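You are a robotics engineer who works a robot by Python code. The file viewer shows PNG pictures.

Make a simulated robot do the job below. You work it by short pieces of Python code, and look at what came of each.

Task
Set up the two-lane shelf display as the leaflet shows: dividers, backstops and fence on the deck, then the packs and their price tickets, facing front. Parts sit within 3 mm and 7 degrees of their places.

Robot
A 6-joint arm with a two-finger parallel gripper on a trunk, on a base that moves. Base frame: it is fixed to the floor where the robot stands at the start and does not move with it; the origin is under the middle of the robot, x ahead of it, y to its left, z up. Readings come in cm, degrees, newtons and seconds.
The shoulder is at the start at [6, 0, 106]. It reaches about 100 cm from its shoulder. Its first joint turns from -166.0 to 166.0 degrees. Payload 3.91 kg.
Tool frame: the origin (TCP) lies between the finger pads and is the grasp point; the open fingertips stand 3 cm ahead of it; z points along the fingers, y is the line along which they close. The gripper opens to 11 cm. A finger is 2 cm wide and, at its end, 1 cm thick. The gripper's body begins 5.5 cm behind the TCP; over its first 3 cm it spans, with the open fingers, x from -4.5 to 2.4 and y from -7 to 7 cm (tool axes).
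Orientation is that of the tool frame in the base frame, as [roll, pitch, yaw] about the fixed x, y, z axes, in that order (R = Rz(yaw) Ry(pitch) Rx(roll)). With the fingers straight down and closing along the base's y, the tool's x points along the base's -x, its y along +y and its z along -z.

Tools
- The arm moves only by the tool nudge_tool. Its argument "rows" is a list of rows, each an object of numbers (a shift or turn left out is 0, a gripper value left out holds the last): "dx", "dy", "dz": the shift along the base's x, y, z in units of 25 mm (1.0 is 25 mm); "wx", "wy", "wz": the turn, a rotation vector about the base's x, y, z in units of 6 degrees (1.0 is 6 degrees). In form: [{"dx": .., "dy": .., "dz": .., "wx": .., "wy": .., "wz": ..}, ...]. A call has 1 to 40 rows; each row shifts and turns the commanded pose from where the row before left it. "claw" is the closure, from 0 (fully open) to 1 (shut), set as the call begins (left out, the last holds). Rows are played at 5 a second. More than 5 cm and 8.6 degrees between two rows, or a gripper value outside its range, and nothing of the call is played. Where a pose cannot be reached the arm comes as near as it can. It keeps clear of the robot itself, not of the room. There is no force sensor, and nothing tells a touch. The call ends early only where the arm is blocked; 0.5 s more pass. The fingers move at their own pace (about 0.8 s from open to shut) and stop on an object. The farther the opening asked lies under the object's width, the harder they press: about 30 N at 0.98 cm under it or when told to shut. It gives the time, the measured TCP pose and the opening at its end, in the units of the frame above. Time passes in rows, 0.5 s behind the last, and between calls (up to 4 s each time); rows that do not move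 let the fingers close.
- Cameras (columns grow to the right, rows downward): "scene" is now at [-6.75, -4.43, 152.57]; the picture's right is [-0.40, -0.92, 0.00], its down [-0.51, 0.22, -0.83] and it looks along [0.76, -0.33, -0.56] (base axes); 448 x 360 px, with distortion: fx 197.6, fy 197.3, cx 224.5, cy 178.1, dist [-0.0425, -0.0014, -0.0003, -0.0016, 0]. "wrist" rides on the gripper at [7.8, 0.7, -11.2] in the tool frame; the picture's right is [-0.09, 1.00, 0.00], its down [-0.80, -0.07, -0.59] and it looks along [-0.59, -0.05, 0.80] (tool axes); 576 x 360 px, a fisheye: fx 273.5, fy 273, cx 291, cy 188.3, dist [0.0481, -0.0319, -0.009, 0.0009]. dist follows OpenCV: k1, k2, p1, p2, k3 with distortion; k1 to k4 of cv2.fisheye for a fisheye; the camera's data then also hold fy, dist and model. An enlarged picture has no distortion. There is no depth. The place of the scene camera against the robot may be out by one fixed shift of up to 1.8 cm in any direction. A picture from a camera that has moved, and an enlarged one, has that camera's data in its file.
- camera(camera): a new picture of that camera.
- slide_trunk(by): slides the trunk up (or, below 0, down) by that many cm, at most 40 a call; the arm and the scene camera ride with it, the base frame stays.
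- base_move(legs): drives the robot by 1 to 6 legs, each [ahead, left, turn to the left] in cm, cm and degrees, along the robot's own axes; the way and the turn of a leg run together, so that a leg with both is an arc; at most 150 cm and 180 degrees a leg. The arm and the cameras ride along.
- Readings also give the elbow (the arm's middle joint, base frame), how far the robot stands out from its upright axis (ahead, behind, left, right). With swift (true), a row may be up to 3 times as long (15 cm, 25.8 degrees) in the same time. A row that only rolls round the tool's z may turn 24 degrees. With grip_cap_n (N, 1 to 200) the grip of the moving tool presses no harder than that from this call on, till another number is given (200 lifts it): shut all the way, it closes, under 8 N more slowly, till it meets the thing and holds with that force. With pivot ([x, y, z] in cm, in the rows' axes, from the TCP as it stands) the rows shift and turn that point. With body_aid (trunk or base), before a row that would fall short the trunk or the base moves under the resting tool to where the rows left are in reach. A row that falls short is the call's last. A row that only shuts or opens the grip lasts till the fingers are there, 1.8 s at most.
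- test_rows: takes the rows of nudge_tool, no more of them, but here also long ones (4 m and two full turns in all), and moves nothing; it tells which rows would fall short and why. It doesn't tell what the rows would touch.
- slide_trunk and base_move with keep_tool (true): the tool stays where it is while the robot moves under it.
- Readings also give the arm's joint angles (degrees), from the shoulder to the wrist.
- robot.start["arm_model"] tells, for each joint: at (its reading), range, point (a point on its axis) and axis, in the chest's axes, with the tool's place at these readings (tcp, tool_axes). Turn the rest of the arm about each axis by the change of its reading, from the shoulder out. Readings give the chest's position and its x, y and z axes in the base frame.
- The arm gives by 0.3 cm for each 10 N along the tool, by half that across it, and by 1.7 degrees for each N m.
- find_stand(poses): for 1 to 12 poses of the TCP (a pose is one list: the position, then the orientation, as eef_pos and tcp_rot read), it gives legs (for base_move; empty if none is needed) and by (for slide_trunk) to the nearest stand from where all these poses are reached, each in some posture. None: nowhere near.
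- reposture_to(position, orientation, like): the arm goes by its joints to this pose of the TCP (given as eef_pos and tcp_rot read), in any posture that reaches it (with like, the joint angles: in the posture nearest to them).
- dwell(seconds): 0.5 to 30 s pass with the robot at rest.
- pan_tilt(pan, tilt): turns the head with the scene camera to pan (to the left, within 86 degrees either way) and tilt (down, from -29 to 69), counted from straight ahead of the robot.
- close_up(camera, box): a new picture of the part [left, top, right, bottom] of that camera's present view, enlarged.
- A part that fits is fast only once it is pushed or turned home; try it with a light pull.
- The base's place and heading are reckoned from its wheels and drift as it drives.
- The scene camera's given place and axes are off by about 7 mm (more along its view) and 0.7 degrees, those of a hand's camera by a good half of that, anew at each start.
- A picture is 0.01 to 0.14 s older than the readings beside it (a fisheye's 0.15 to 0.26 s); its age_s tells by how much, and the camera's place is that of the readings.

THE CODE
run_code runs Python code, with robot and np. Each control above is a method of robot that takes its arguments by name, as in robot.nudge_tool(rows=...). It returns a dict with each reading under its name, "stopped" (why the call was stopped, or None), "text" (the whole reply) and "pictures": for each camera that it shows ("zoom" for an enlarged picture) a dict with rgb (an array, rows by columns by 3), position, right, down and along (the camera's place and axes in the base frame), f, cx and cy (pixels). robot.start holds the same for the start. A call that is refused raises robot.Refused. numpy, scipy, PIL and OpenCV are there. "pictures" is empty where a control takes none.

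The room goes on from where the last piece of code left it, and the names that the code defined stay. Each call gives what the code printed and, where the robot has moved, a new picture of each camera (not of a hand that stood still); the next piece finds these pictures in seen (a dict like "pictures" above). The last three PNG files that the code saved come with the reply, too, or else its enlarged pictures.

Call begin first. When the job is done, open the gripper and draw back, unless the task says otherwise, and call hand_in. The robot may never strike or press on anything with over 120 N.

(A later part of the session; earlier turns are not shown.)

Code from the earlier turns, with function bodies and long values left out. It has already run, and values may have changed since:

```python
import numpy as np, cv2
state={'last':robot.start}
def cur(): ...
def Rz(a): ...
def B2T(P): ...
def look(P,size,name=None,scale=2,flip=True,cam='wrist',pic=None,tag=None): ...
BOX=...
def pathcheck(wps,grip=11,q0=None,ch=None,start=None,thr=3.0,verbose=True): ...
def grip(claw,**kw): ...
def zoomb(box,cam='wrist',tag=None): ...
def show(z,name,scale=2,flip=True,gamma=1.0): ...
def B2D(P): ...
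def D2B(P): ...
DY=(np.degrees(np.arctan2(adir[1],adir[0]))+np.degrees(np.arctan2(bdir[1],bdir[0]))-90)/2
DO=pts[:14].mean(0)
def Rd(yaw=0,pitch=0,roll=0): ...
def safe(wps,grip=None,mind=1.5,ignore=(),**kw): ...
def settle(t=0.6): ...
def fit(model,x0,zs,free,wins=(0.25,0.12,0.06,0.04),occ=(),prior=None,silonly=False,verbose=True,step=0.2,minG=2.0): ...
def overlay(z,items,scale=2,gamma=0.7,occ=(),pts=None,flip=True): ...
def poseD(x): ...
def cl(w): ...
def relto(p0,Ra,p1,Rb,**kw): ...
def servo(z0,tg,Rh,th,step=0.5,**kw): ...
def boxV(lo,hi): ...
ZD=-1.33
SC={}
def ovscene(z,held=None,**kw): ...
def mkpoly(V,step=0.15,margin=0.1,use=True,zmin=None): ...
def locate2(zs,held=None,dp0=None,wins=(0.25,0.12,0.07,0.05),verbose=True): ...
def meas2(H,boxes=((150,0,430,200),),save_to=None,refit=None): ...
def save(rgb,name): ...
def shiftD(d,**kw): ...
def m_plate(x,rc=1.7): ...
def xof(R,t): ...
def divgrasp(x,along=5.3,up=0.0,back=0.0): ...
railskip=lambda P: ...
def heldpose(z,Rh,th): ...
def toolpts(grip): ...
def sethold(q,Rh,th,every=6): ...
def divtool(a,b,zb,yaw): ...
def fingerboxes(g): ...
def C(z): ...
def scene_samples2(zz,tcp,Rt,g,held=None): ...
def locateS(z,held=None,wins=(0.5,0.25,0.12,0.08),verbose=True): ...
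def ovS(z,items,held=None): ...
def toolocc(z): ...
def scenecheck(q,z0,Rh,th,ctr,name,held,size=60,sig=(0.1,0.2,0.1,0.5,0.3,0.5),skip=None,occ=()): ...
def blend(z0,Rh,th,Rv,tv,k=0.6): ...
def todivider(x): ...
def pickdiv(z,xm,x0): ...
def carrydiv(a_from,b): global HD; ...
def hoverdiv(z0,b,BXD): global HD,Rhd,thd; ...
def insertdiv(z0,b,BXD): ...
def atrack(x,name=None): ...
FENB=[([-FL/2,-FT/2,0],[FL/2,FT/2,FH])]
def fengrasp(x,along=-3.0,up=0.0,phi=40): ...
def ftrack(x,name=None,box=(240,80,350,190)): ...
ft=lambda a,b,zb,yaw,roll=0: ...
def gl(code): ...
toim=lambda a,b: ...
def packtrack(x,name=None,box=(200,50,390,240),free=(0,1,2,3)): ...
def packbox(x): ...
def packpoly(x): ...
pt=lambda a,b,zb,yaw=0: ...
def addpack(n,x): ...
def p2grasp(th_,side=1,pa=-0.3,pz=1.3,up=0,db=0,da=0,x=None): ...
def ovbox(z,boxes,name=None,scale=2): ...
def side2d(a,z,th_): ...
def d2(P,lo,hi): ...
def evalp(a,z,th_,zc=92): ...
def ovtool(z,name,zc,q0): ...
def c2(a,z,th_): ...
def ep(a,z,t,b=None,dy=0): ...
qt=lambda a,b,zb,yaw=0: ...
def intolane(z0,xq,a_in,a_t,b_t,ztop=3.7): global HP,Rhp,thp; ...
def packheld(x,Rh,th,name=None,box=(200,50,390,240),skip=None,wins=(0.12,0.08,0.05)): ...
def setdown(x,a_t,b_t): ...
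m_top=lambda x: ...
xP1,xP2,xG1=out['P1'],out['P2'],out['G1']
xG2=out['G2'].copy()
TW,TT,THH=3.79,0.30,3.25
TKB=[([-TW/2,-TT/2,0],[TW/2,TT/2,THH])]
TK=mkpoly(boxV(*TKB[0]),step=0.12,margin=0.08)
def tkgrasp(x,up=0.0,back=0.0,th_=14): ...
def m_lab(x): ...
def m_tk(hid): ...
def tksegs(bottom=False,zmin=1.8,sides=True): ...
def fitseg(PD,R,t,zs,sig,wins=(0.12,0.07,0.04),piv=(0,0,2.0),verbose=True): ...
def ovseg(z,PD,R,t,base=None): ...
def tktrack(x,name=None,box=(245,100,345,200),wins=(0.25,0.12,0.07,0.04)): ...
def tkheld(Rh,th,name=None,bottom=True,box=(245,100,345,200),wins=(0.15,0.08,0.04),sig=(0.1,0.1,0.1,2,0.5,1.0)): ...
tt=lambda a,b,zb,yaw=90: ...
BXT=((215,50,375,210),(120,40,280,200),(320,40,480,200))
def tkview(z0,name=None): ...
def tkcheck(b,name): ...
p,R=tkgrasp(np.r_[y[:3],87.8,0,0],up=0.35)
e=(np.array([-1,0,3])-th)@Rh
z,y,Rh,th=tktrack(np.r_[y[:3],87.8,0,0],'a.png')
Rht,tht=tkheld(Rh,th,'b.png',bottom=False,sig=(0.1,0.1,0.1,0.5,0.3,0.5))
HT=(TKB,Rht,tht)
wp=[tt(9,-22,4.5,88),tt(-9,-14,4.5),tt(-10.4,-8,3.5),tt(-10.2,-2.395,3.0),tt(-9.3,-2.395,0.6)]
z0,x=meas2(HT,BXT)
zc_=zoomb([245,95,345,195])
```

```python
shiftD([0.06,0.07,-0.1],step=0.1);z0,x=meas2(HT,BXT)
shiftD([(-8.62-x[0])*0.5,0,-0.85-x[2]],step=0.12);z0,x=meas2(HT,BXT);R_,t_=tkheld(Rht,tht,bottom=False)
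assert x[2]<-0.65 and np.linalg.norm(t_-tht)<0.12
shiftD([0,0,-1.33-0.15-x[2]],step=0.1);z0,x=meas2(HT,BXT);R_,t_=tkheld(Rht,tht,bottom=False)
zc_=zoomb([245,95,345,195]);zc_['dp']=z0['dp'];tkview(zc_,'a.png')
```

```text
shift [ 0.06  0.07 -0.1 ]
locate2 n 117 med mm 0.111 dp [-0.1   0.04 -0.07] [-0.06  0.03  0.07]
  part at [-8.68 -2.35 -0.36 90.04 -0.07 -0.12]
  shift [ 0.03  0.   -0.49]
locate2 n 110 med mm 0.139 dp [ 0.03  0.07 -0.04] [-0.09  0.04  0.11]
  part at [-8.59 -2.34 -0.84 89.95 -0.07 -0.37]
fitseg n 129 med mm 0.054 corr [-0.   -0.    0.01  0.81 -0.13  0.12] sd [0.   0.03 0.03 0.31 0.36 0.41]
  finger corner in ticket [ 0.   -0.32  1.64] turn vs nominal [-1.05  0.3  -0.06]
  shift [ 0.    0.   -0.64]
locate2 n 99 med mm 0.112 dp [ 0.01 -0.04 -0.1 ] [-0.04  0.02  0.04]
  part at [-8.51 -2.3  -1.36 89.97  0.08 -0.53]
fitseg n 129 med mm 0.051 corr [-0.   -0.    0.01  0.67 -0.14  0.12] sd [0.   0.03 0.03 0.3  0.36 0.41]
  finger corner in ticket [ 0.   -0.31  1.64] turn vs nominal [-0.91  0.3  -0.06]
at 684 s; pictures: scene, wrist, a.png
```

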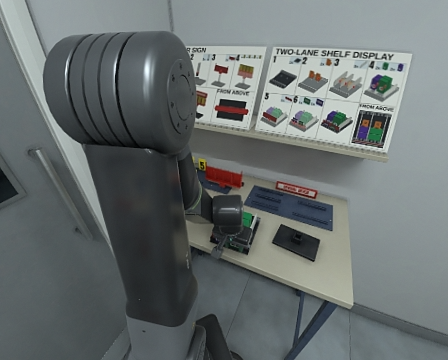

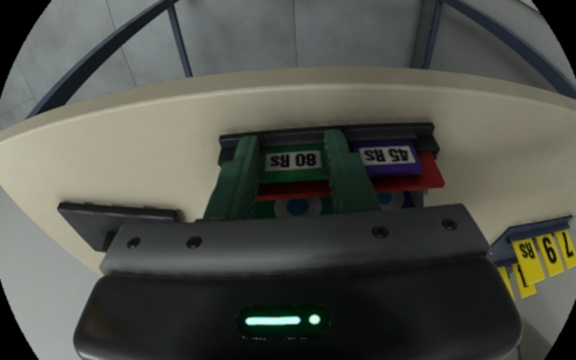

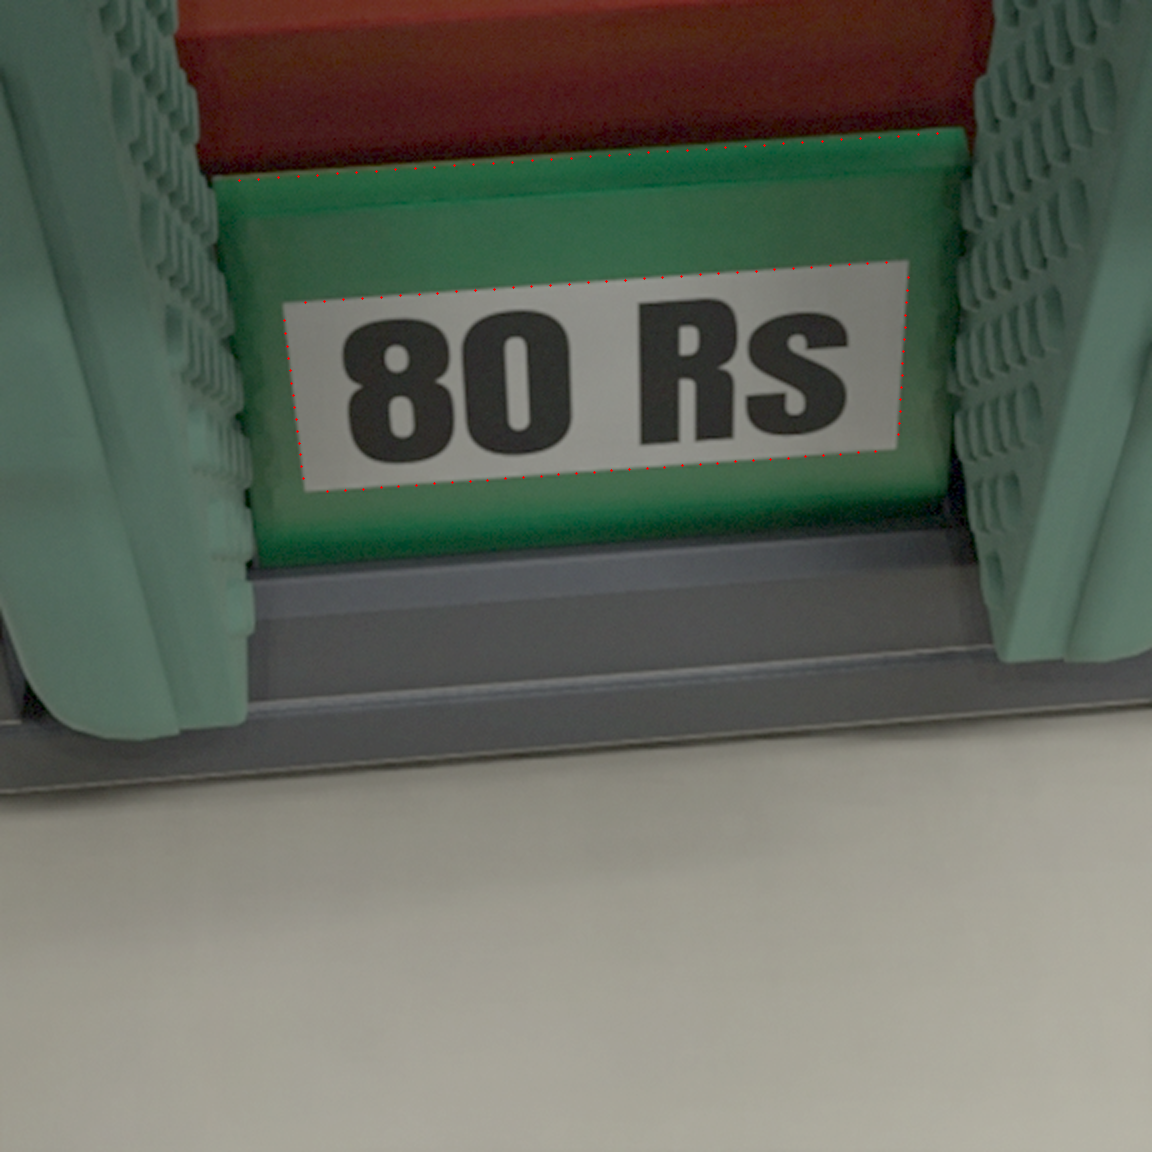

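```python
shiftD([0,0,0.12],step=0.1);r=grip(cl(4.4));sethold(None,None,None)
shiftD([-1.2,0,0.3],step=0.4);shiftD([0,0,3.0],step=1.0);settle()
SC['tkR']=mkpoly(np.array(boxV([-8.775,-2.38-TW/2,ZD],[-8.475,-2.38+TW/2,ZD+THH])),step=0.25,use=False)
P=np.array([B2T(v@Rz(DY).T+DO) for v in SC['tkR']['V']]);BOX['tkR']=(P.min(0).tolist(),P.max(0).tolist())
xTR=tkcheck(-2.38,'a.png')
r=safe([(D2B([-10.5,-1,14]),Rd(0,8)),(D2B([-6,0,14.5]),Rd(0,0))],mind=0.8,step=2.5)
r=grip(0.0,grip_cap_n=200);settle()
zV1=zoomb([195,15,395,215]);locate2(zV1);show(zV1,'b.png',gamma=0.75)
```

```text
shift [0.   0.   0.12]
  shift [-1.2  0.   0.3]
  shift [0. 0. 3.]
locate2 n 131 med mm 0.107 dp [ 0.03  0.06 -0.01] [-0.04  0.    0.06]
fitseg n 157 med mm 0.068 corr [-0.01  0.04  0.11  0.97  0.    0.03] sd [0.   0.02 0.02 0.23 0.26 0.23]
[-8.7  -2.39 -1.22 90.03  0.    0.97]
q end [33.53 16.17  0.   97.98 -0.03 65.87 13.07] {'G2': (2.8, 'T[-1.0, -3.2, 3.0]')}
t 690.0 pos [52.92, -18.0, 104.0] rot [180.0, 8.3, 133.5] grip 4.44 J [32.4, 6.9, 0.0, 110.1, -2.5, 54.9, 15.5] stopped None
t 690.8 pos [57.0, -20.35, 104.5] rot [180.0, -0.1, 133.4] grip 4.44 J [33.5, 16.1, 0.0, 98.1, 0.0, 65.9, 13.2] stopped None
locate2 n 611 med mm 0.106 dp [-0.07  0.04  0.  ] [-0.05  0.09  0.04]
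at 693 s; pictures: scene, wrist, a.png, b.png
```

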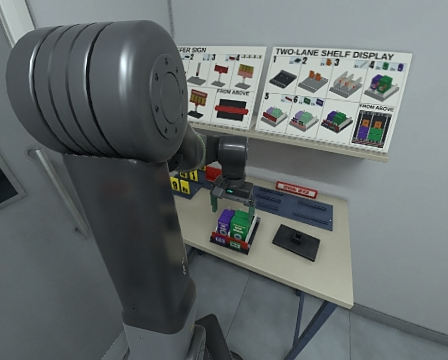

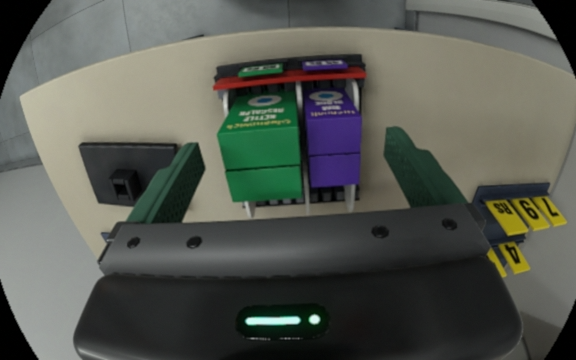

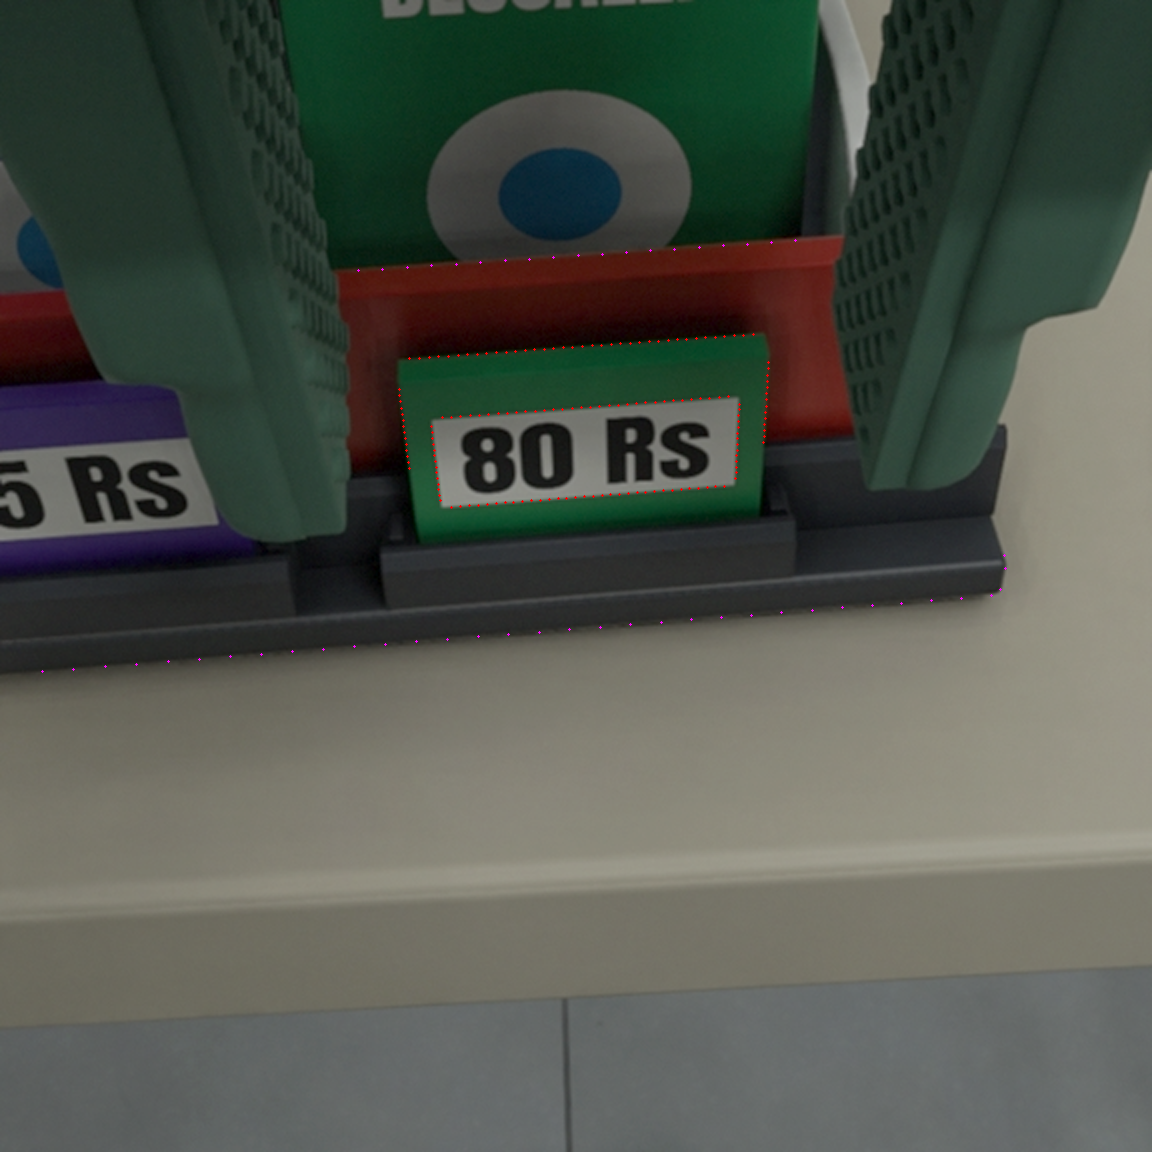

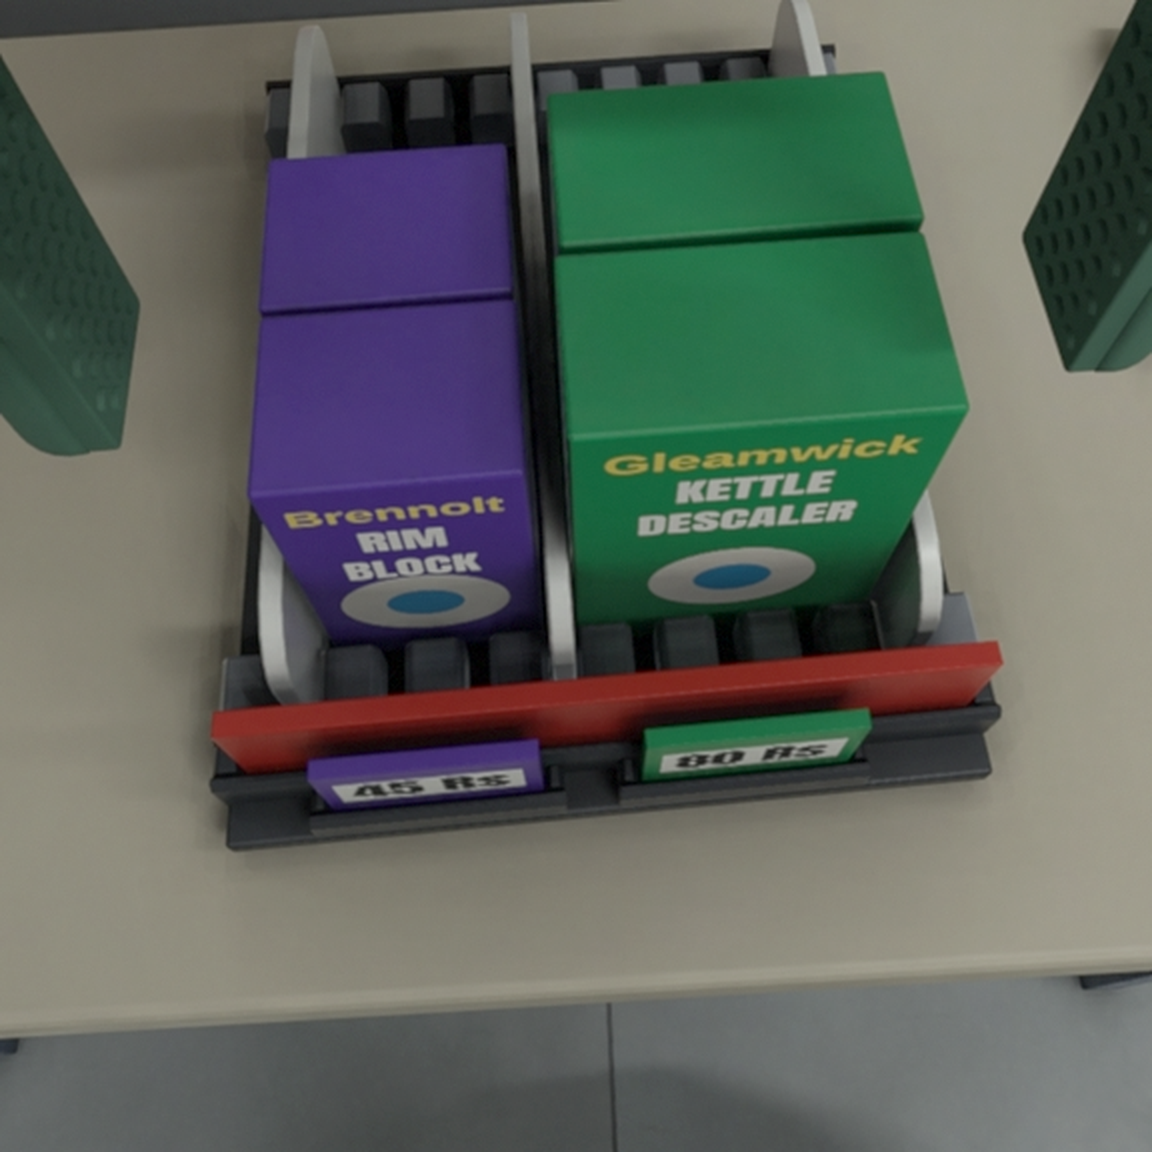

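```python
r=safe([(D2B([-3,-4,14]),Rd(45)),(D2B([-2,-7.5,13.5]),Rd(90,5))],mind=1.5);settle()
zV2=zoomb([170,0,410,240]);locate2(zV2);show(zV2,'a.png',gamma=0.75)
r=safe([(D2B([1,3,14.5]),Rd(130)),(D2B([2.5,4,14]),Rd(165))],mind=1.5);settle()
zV3=zoomb([170,0,410,240]);locate2(zV3);show(zV3,'b.png',gamma=0.75)
r=safe([(D2B([-2,4,15]),Rd(80)),(D2B([-2,5,15]),Rd(0)),(D2B([-2,7.5,13.5]),Rd(-90,5))],mind=1.5);settle()
zV4=zoomb([170,0,410,240]);locate2(zV4);show(zV4,'c.png',gamma=0.75)
```

```text
q end [ 47.35  22.24   0.    90.97   5.4   66.94 -92.89] {'G1': (2.8, 'T[-1.0, -5.5, 3.0]'), 'G2': (2.3, 'T[-1.0, 5.5, 3.0]')}
t 695.4 pos [55.88, -25.33, 104.1] rot [179.7, 0.2, 178.5] grip 11.02 J [40.3, 19.9, 0.0, 93.9, 0.4, 66.3, -38.8] stopped None
t 697.1 pos [54.13, -28.7, 103.63] rot [-180.0, 5.2, -136.6] grip 11.02 J [47.8, 22.3, 0.0, 90.7, 5.7, 67.1, -93.3] stopped None
locate2 n 577 med mm 0.129 dp [-0.14 -0.18  0.02] [-0.04  0.13  0.02]
q end [  31.07   27.04    0.     84.12   -0.05   68.85 -149.47] {'G1': (2.3, 'T[-1.0, 5.5, 3.0]'), 'G2': (2.3, 'T[-1.0, 5.5, 3.0]')}
t 699.5 pos [63.86, -23.55, 104.45] rot [179.8, -0.2, -96.4] grip 11.02 J [31.8, 24.7, 0.0, 86.6, -0.3, 68.8, -115.2] stopped None
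t 701.1 pos [65.58, -23.99, 104.05] rot [-179.7, 0.4, -61.4] grip 11.02 J [31.4, 27.0, 0.0, 84.1, 0.4, 69.0, -150.1] stopped None
locate2 n 573 med mm 0.115 dp [-0.01 -0.15 -0.09] [-0.11  0.07 -0.05]
q end [ 22.88  23.46   0.    91.33  -5.    67.29 115.72] {'G1': (2.4, 'T[-1.0, 6.5, 3.0]'), 'G2': (2.6, 'T[-1.0, 6.5, 3.0]')}
t 704.6 pos [62.5, -20.69, 105.06] rot [-180.0, -0.3, -146.8] grip 11.02 J [29.4, 20.9, 0.0, 90.9, -0.4, 68.3, -62.4] stopped None
t 707.5 pos [63.16, -19.78, 105.05] rot [179.9, 0.0, 133.6] grip 11.02 J [28.2, 20.9, 0.0, 90.8, -0.1, 68.1, 18.1] stopped None
t 710.4 pos [64.89, -18.38, 103.42] rot [-180.0, 5.0, 43.8] grip 11.02 J [23.1, 23.4, 0.0, 91.3, -4.8, 67.3, 115.1] stopped None
locate2 n 514 med mm 0.14 dp [0.18 0.03 0.03] [ 0.12 -0.05  0.  ]
at 711 s; pictures: scene, wrist, a.png, b.png, c.png
```

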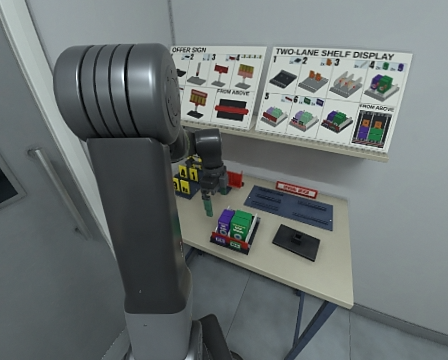

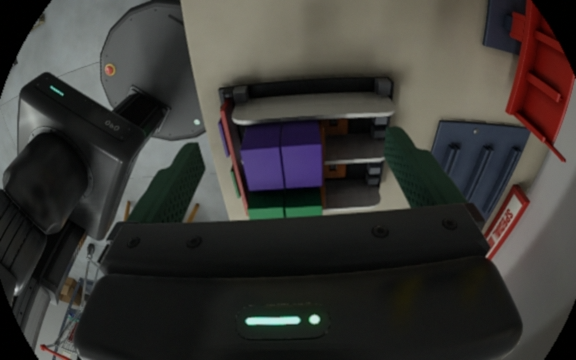

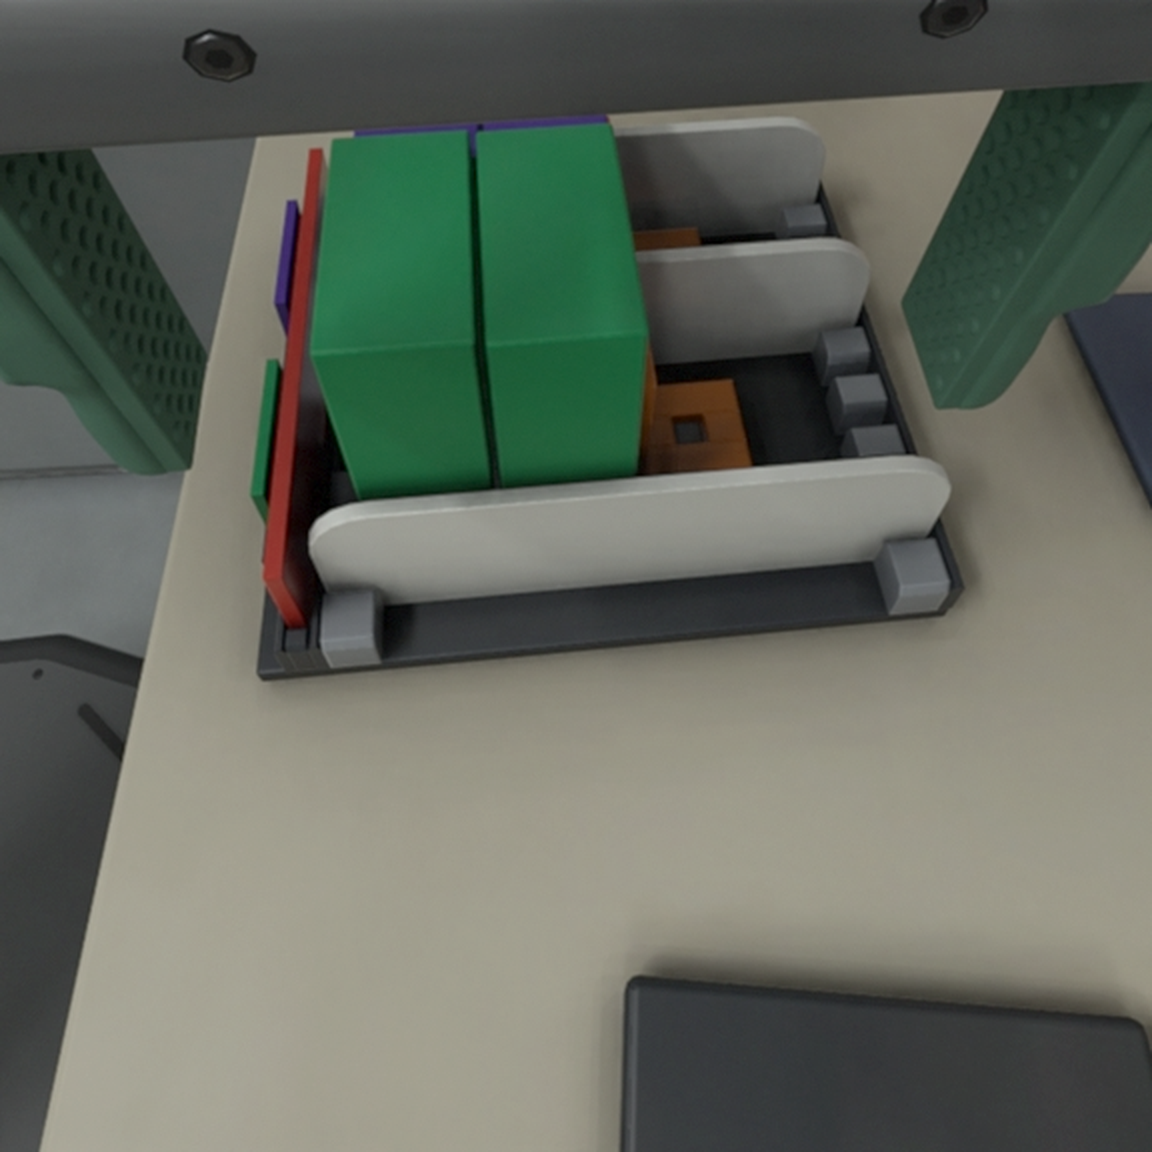

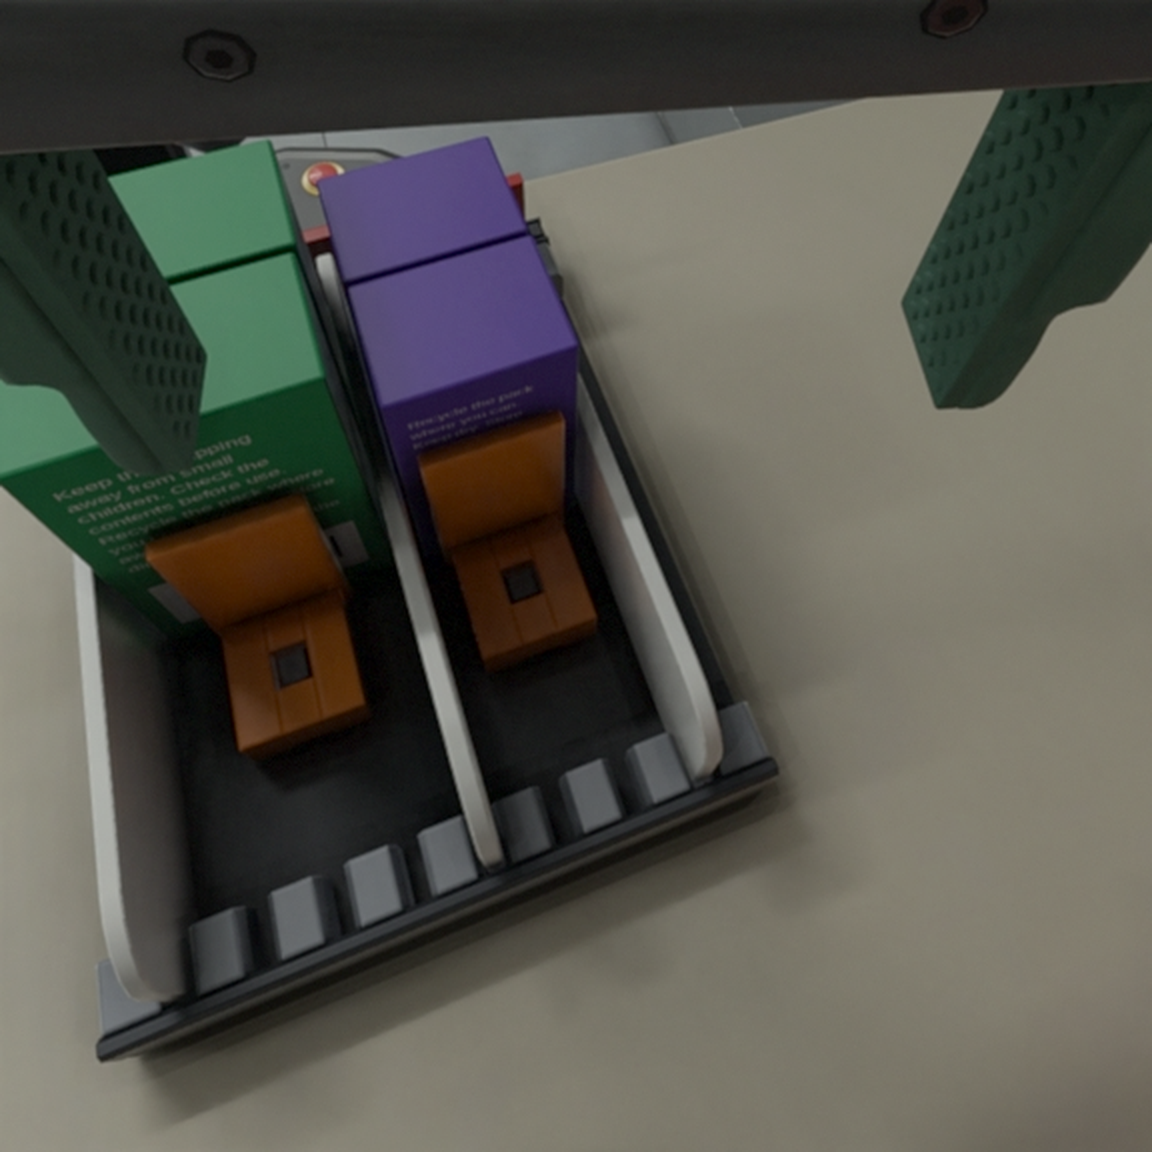

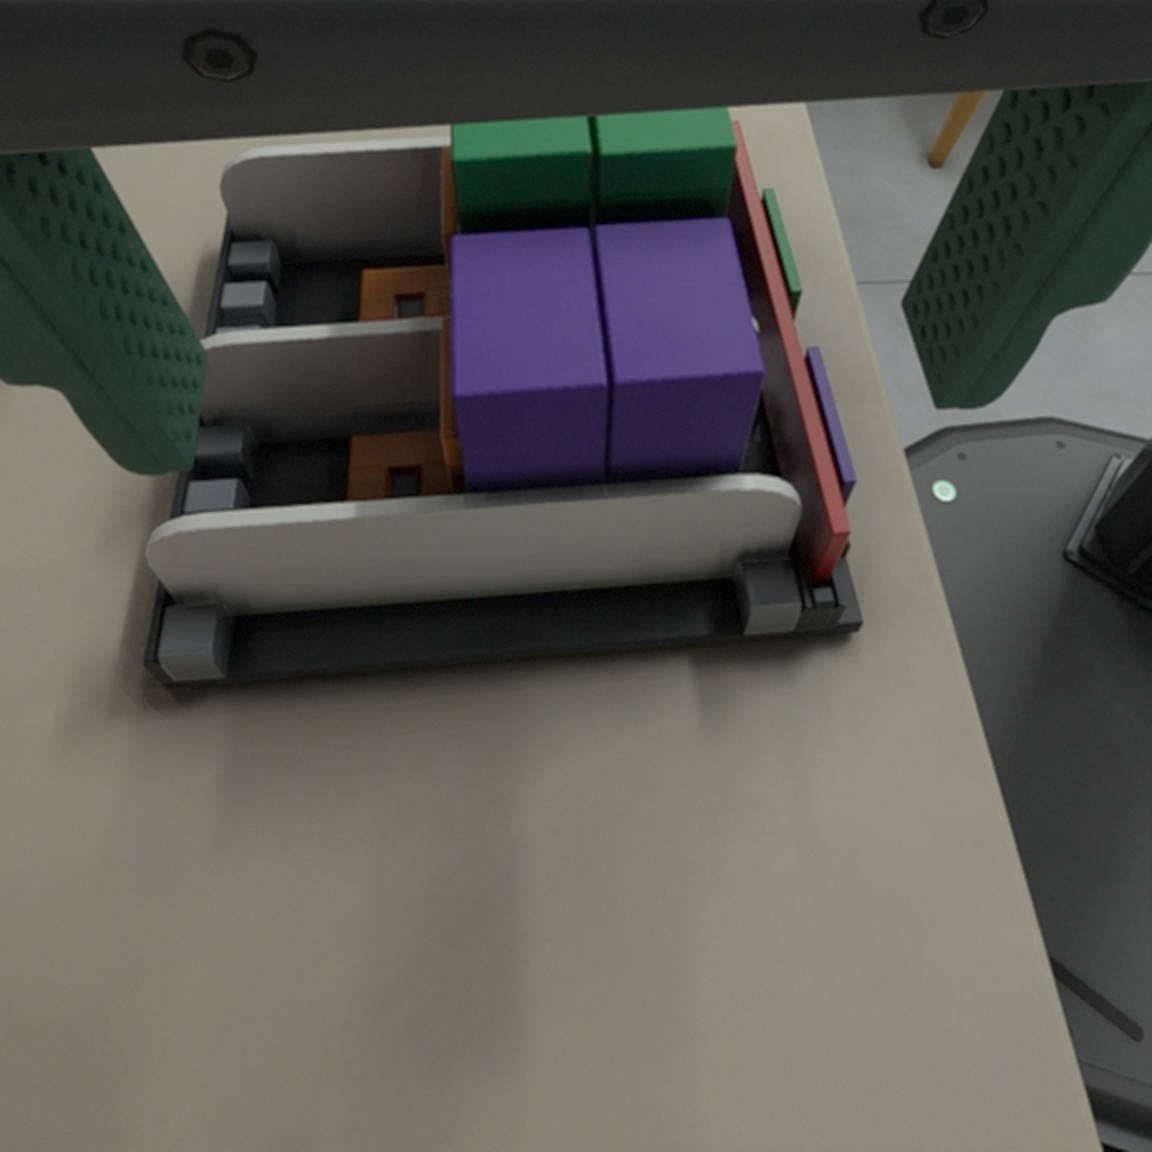

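```python
VV=[zV1,zV2,zV3,zV4]
packs=dict(P1=xP1,P2=xP2,G1=xG1,G2=xG2);nom=dict(P1=(-1.47,3.19),P2=(-4.54,3.19),G1=(-1.47,-2.40),G2=(-4.54,-2.40))
for n,x_ in packs.items():
    occ=[(*poseD(v),packbox(v)) for k,v in packs.items() if k!=n]
    y=fit(m_top,x_,VV,[0,1,2,3],wins=(0.07,0.05,0.04),occ=occ,verbose=False);packs[n]=y
    print(n,'a,b,z,yaw',np.round(y[:4],2),'off mm',np.round((y[:2]-nom[n])*10,1))
occ=[(*poseD(v),packbox(v)) for v in packs.values()]
m_hi=lambda h:(lambda x:(*m_plate(x,0.0)[:3],lambda P,bi,ei:P[:,2]<h))
yF=fit(m_hi(2.6),[-7.925,0,-1.27,90,0,0,13.17,0.41,3.84],VV,[0,1,2,3,4],wins=(0.1,0.06,0.04),occ=occ)
occF=occ+[(*poseD(yF),FENB)]
yT=[fit(m_hi(2.2),[-8.625,b,-1.3,90,0,0,TW,TT,THH],VV,[0,1,2,3,4],wins=(0.12,0.07,0.04),occ=occF) for b in (3.19,-2.39)]
it=[(m_top,v) for v in packs.values()]+[(m_hi(2.6),yF)]+[(m_hi(2.2),v) for v in yT]
save(overlay(zV2,it),'a.png');save(overlay(zV4,it),'b.png')
for k in ('bsR_0','bsR_1','bsL_0','bsL_1'): SC[k]['use']=True
save(ovscene(zV3),'c.png')
for k in ('bsR_0','bsR_1','bsL_0','bsL_1'): SC[k]['use']=False
```

```text
P1 a,b,z,yaw [-1.35  3.22 -1.3   0.03] off mm [1.2 0.3]
P2 a,b,z,yaw [-4.44  3.18 -1.29  0.34] off mm [ 1.  -0.1]
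G1 a,b,z,yaw [-1.44 -2.43 -1.4   0.25] off mm [ 0.3 -0.3]
G2 a,b,z,yaw [-4.56 -2.29 -1.24 -0.21] off mm [-0.2  1.1]
fit n 423 med mm 0.117 x [-7.932, 0.003, -1.236, 90.059, -0.169, 0.0, 13.17, 0.41, 3.84] sd [0.0, 0.01, 0.01, 0.04, 0.13]
fit n 132 med mm 0.117 x [-8.629, 3.181, -1.255, 89.97, 0.134, 0.0, 3.79, 0.3, 3.25] sd [0.0, 0.04, 0.02, 0.24, 0.86]
fit n 142 med mm 0.12 x [-8.624, -2.409, -1.244, 90.024, -0.065, 0.0, 3.79, 0.3, 3.25] sd [0.01, 0.05, 0.02, 0.27, 0.97]
at 711 s; pictures: a.png, b.png, c.png
```

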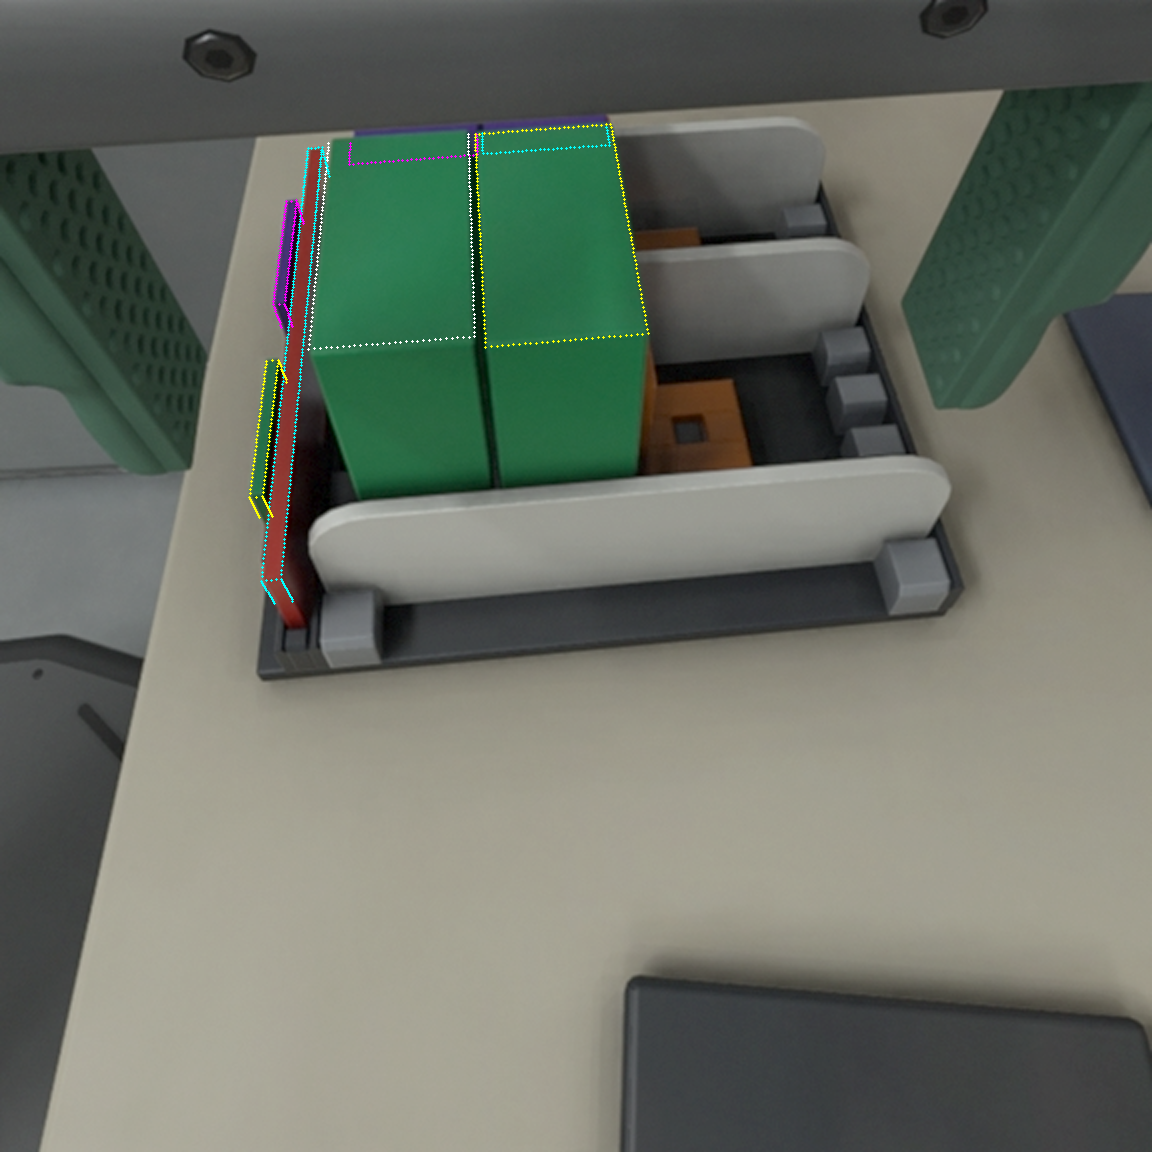

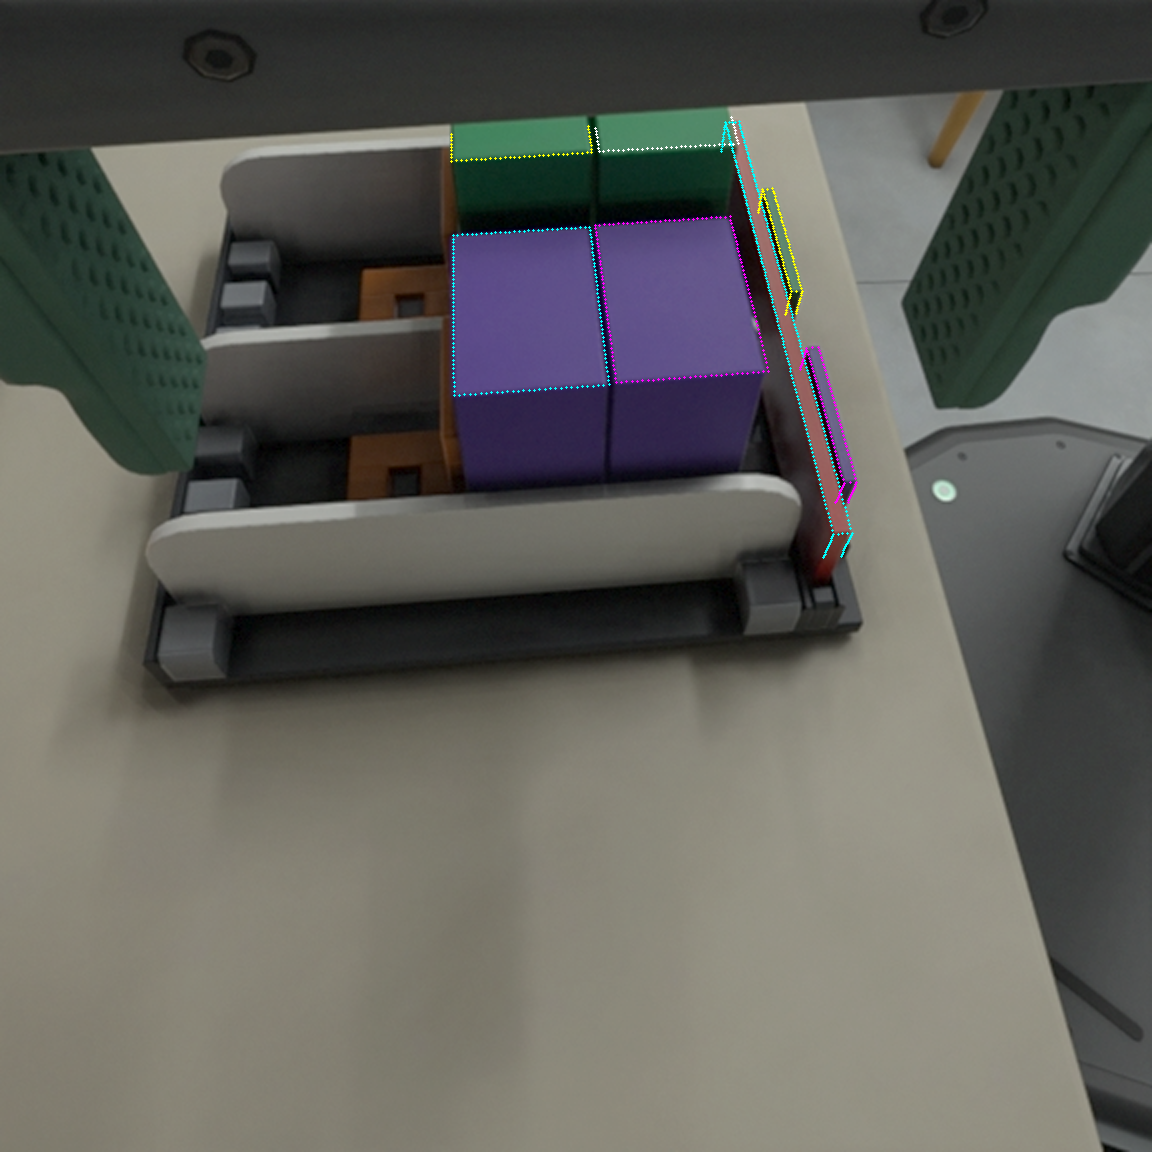

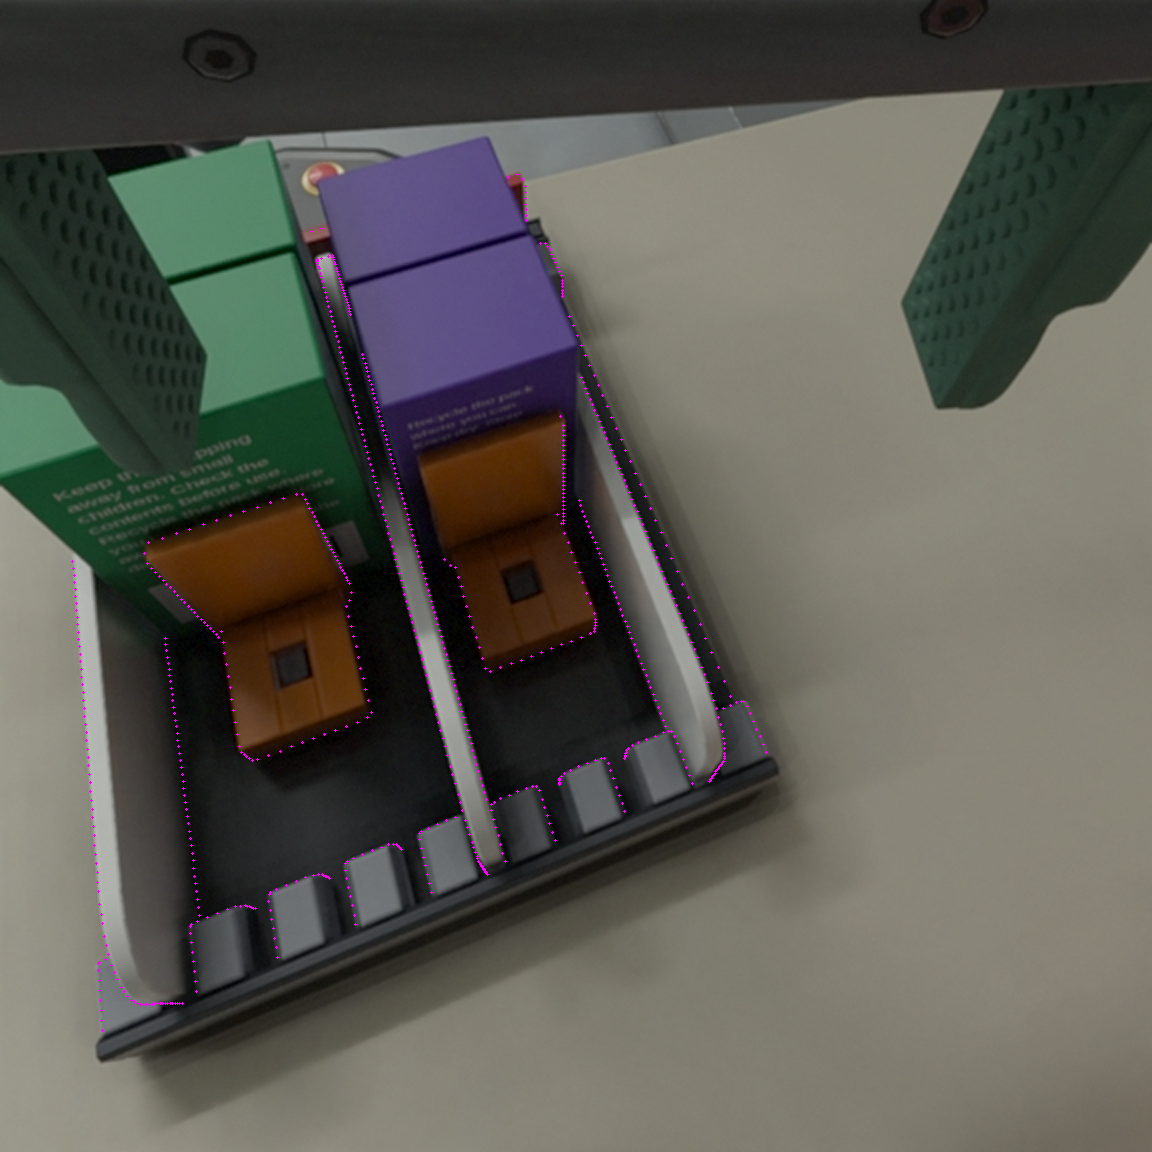

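```python
r=safe([(D2B([-3,8,19]),Rd(-60)),(D2B([-6,-10,21]),Rd(-10)),(D2B([-14,-30,22]),Rd(-25))],mind=2)
r=robot.slide_trunk(by=5);state['last']=r;settle(2.0)
zs=look(D2B([-1,0,3]),60,cam='scene');show(zs,'a.png',scale=2.5,gamma=0.8)
zs=look(D2B([10,5,3]),220,cam='scene');show(zs,'b.png',scale=3,gamma=0.8)
print(state['last']['grip_width'],B2D(cur()[0]))
```

```text
q end [80.   15.02  0.   86.24 -0.   78.72 -8.41] {}
t 712.5 pos [64.76, -17.13, 109.12] rot [-179.8, 0.3, 73.3] grip 11.02 J [23.8, 18.4, 0.0, 87.1, -0.4, 74.6, 83.2] stopped None
t 715.3 pos [49.67, -27.47, 110.95] rot [-180.0, 0.0, 123.4] grip 11.02 J [48.6, 13.0, 0.0, 90.3, 0.1, 76.7, 7.9] stopped None
t 717.0 pos [29.42, -35.52, 112.17] rot [179.9, 0.0, 108.7] grip 11.02 J [80.2, 15.0, 0.0, 86.0, 0.0, 79.1, -8.9] stopped None
11.02 [-14.06 -30.08  27.01]
at 720 s; pictures: scene, wrist, a.png, b.png
```

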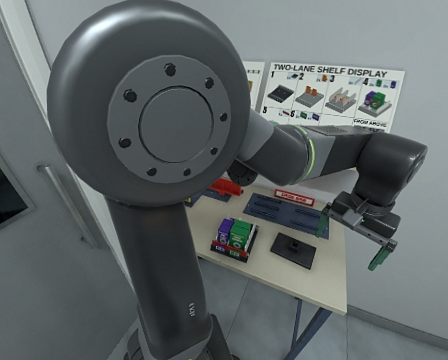

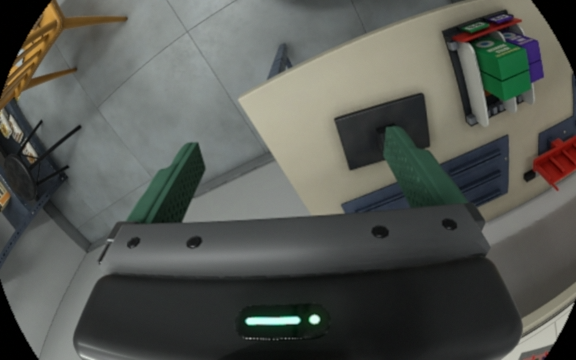

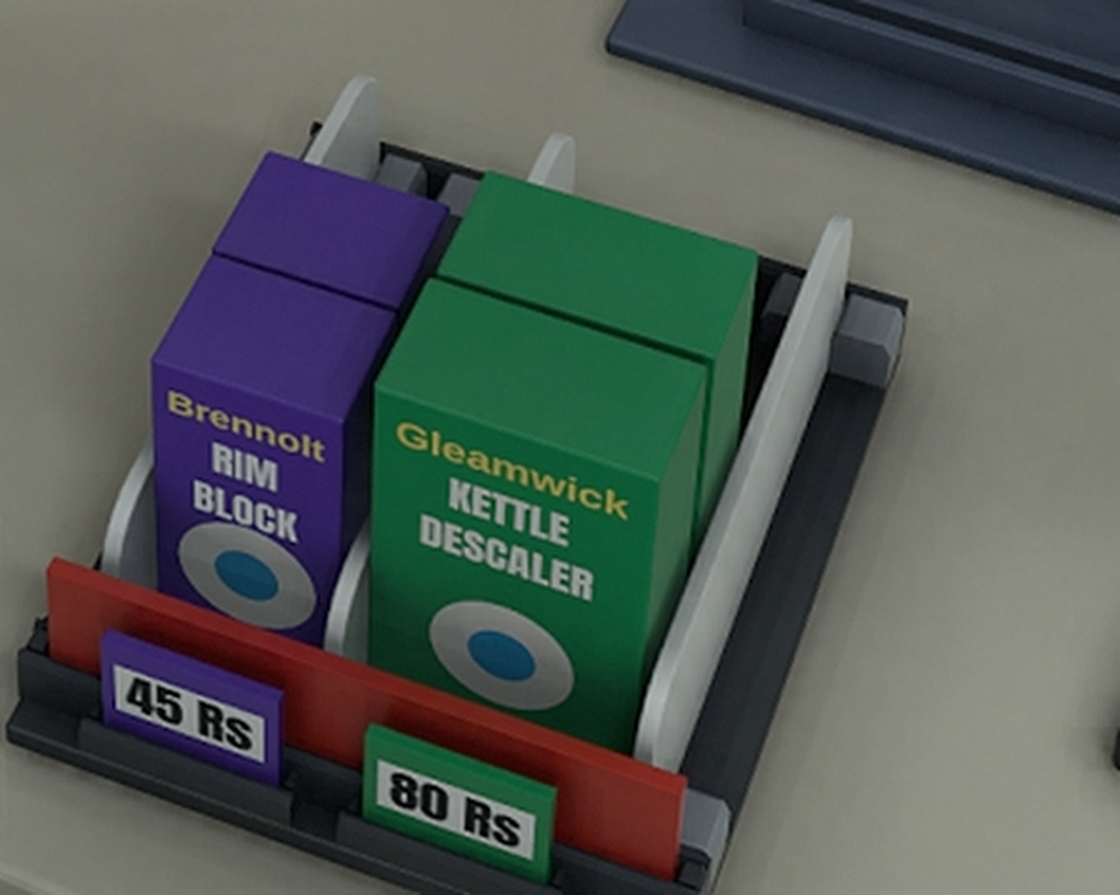

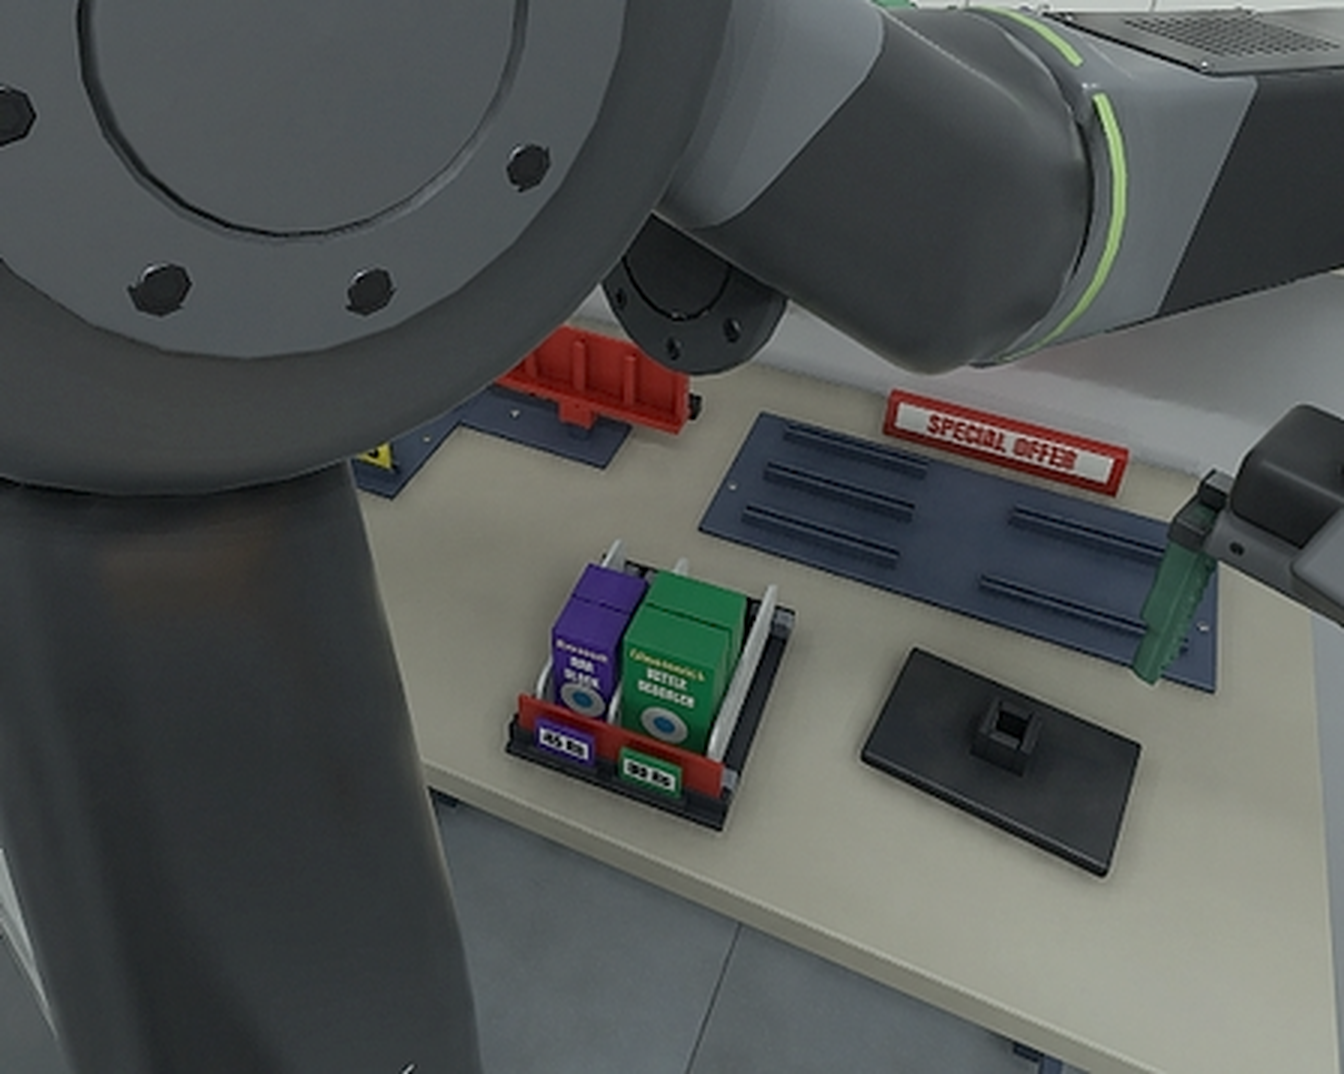

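```python
from PIL import Image
r = robot.camera(camera="scene")
p = r["pictures"]["scene"]
Image.fromarray(p["rgb"]).resize((1120,900), Image.LANCZOS).save("final_scene.png")
r2 = robot.camera(camera="wrist")
Image.fromarray(r2["pictures"]["wrist"]["rgb"]).resize((1152,720), Image.LANCZOS).save("final_wrist.png")
print(r["text"][:1500])
```

```text
taken
at 720 s; pictures: final_scene.png, final_wrist.png
```

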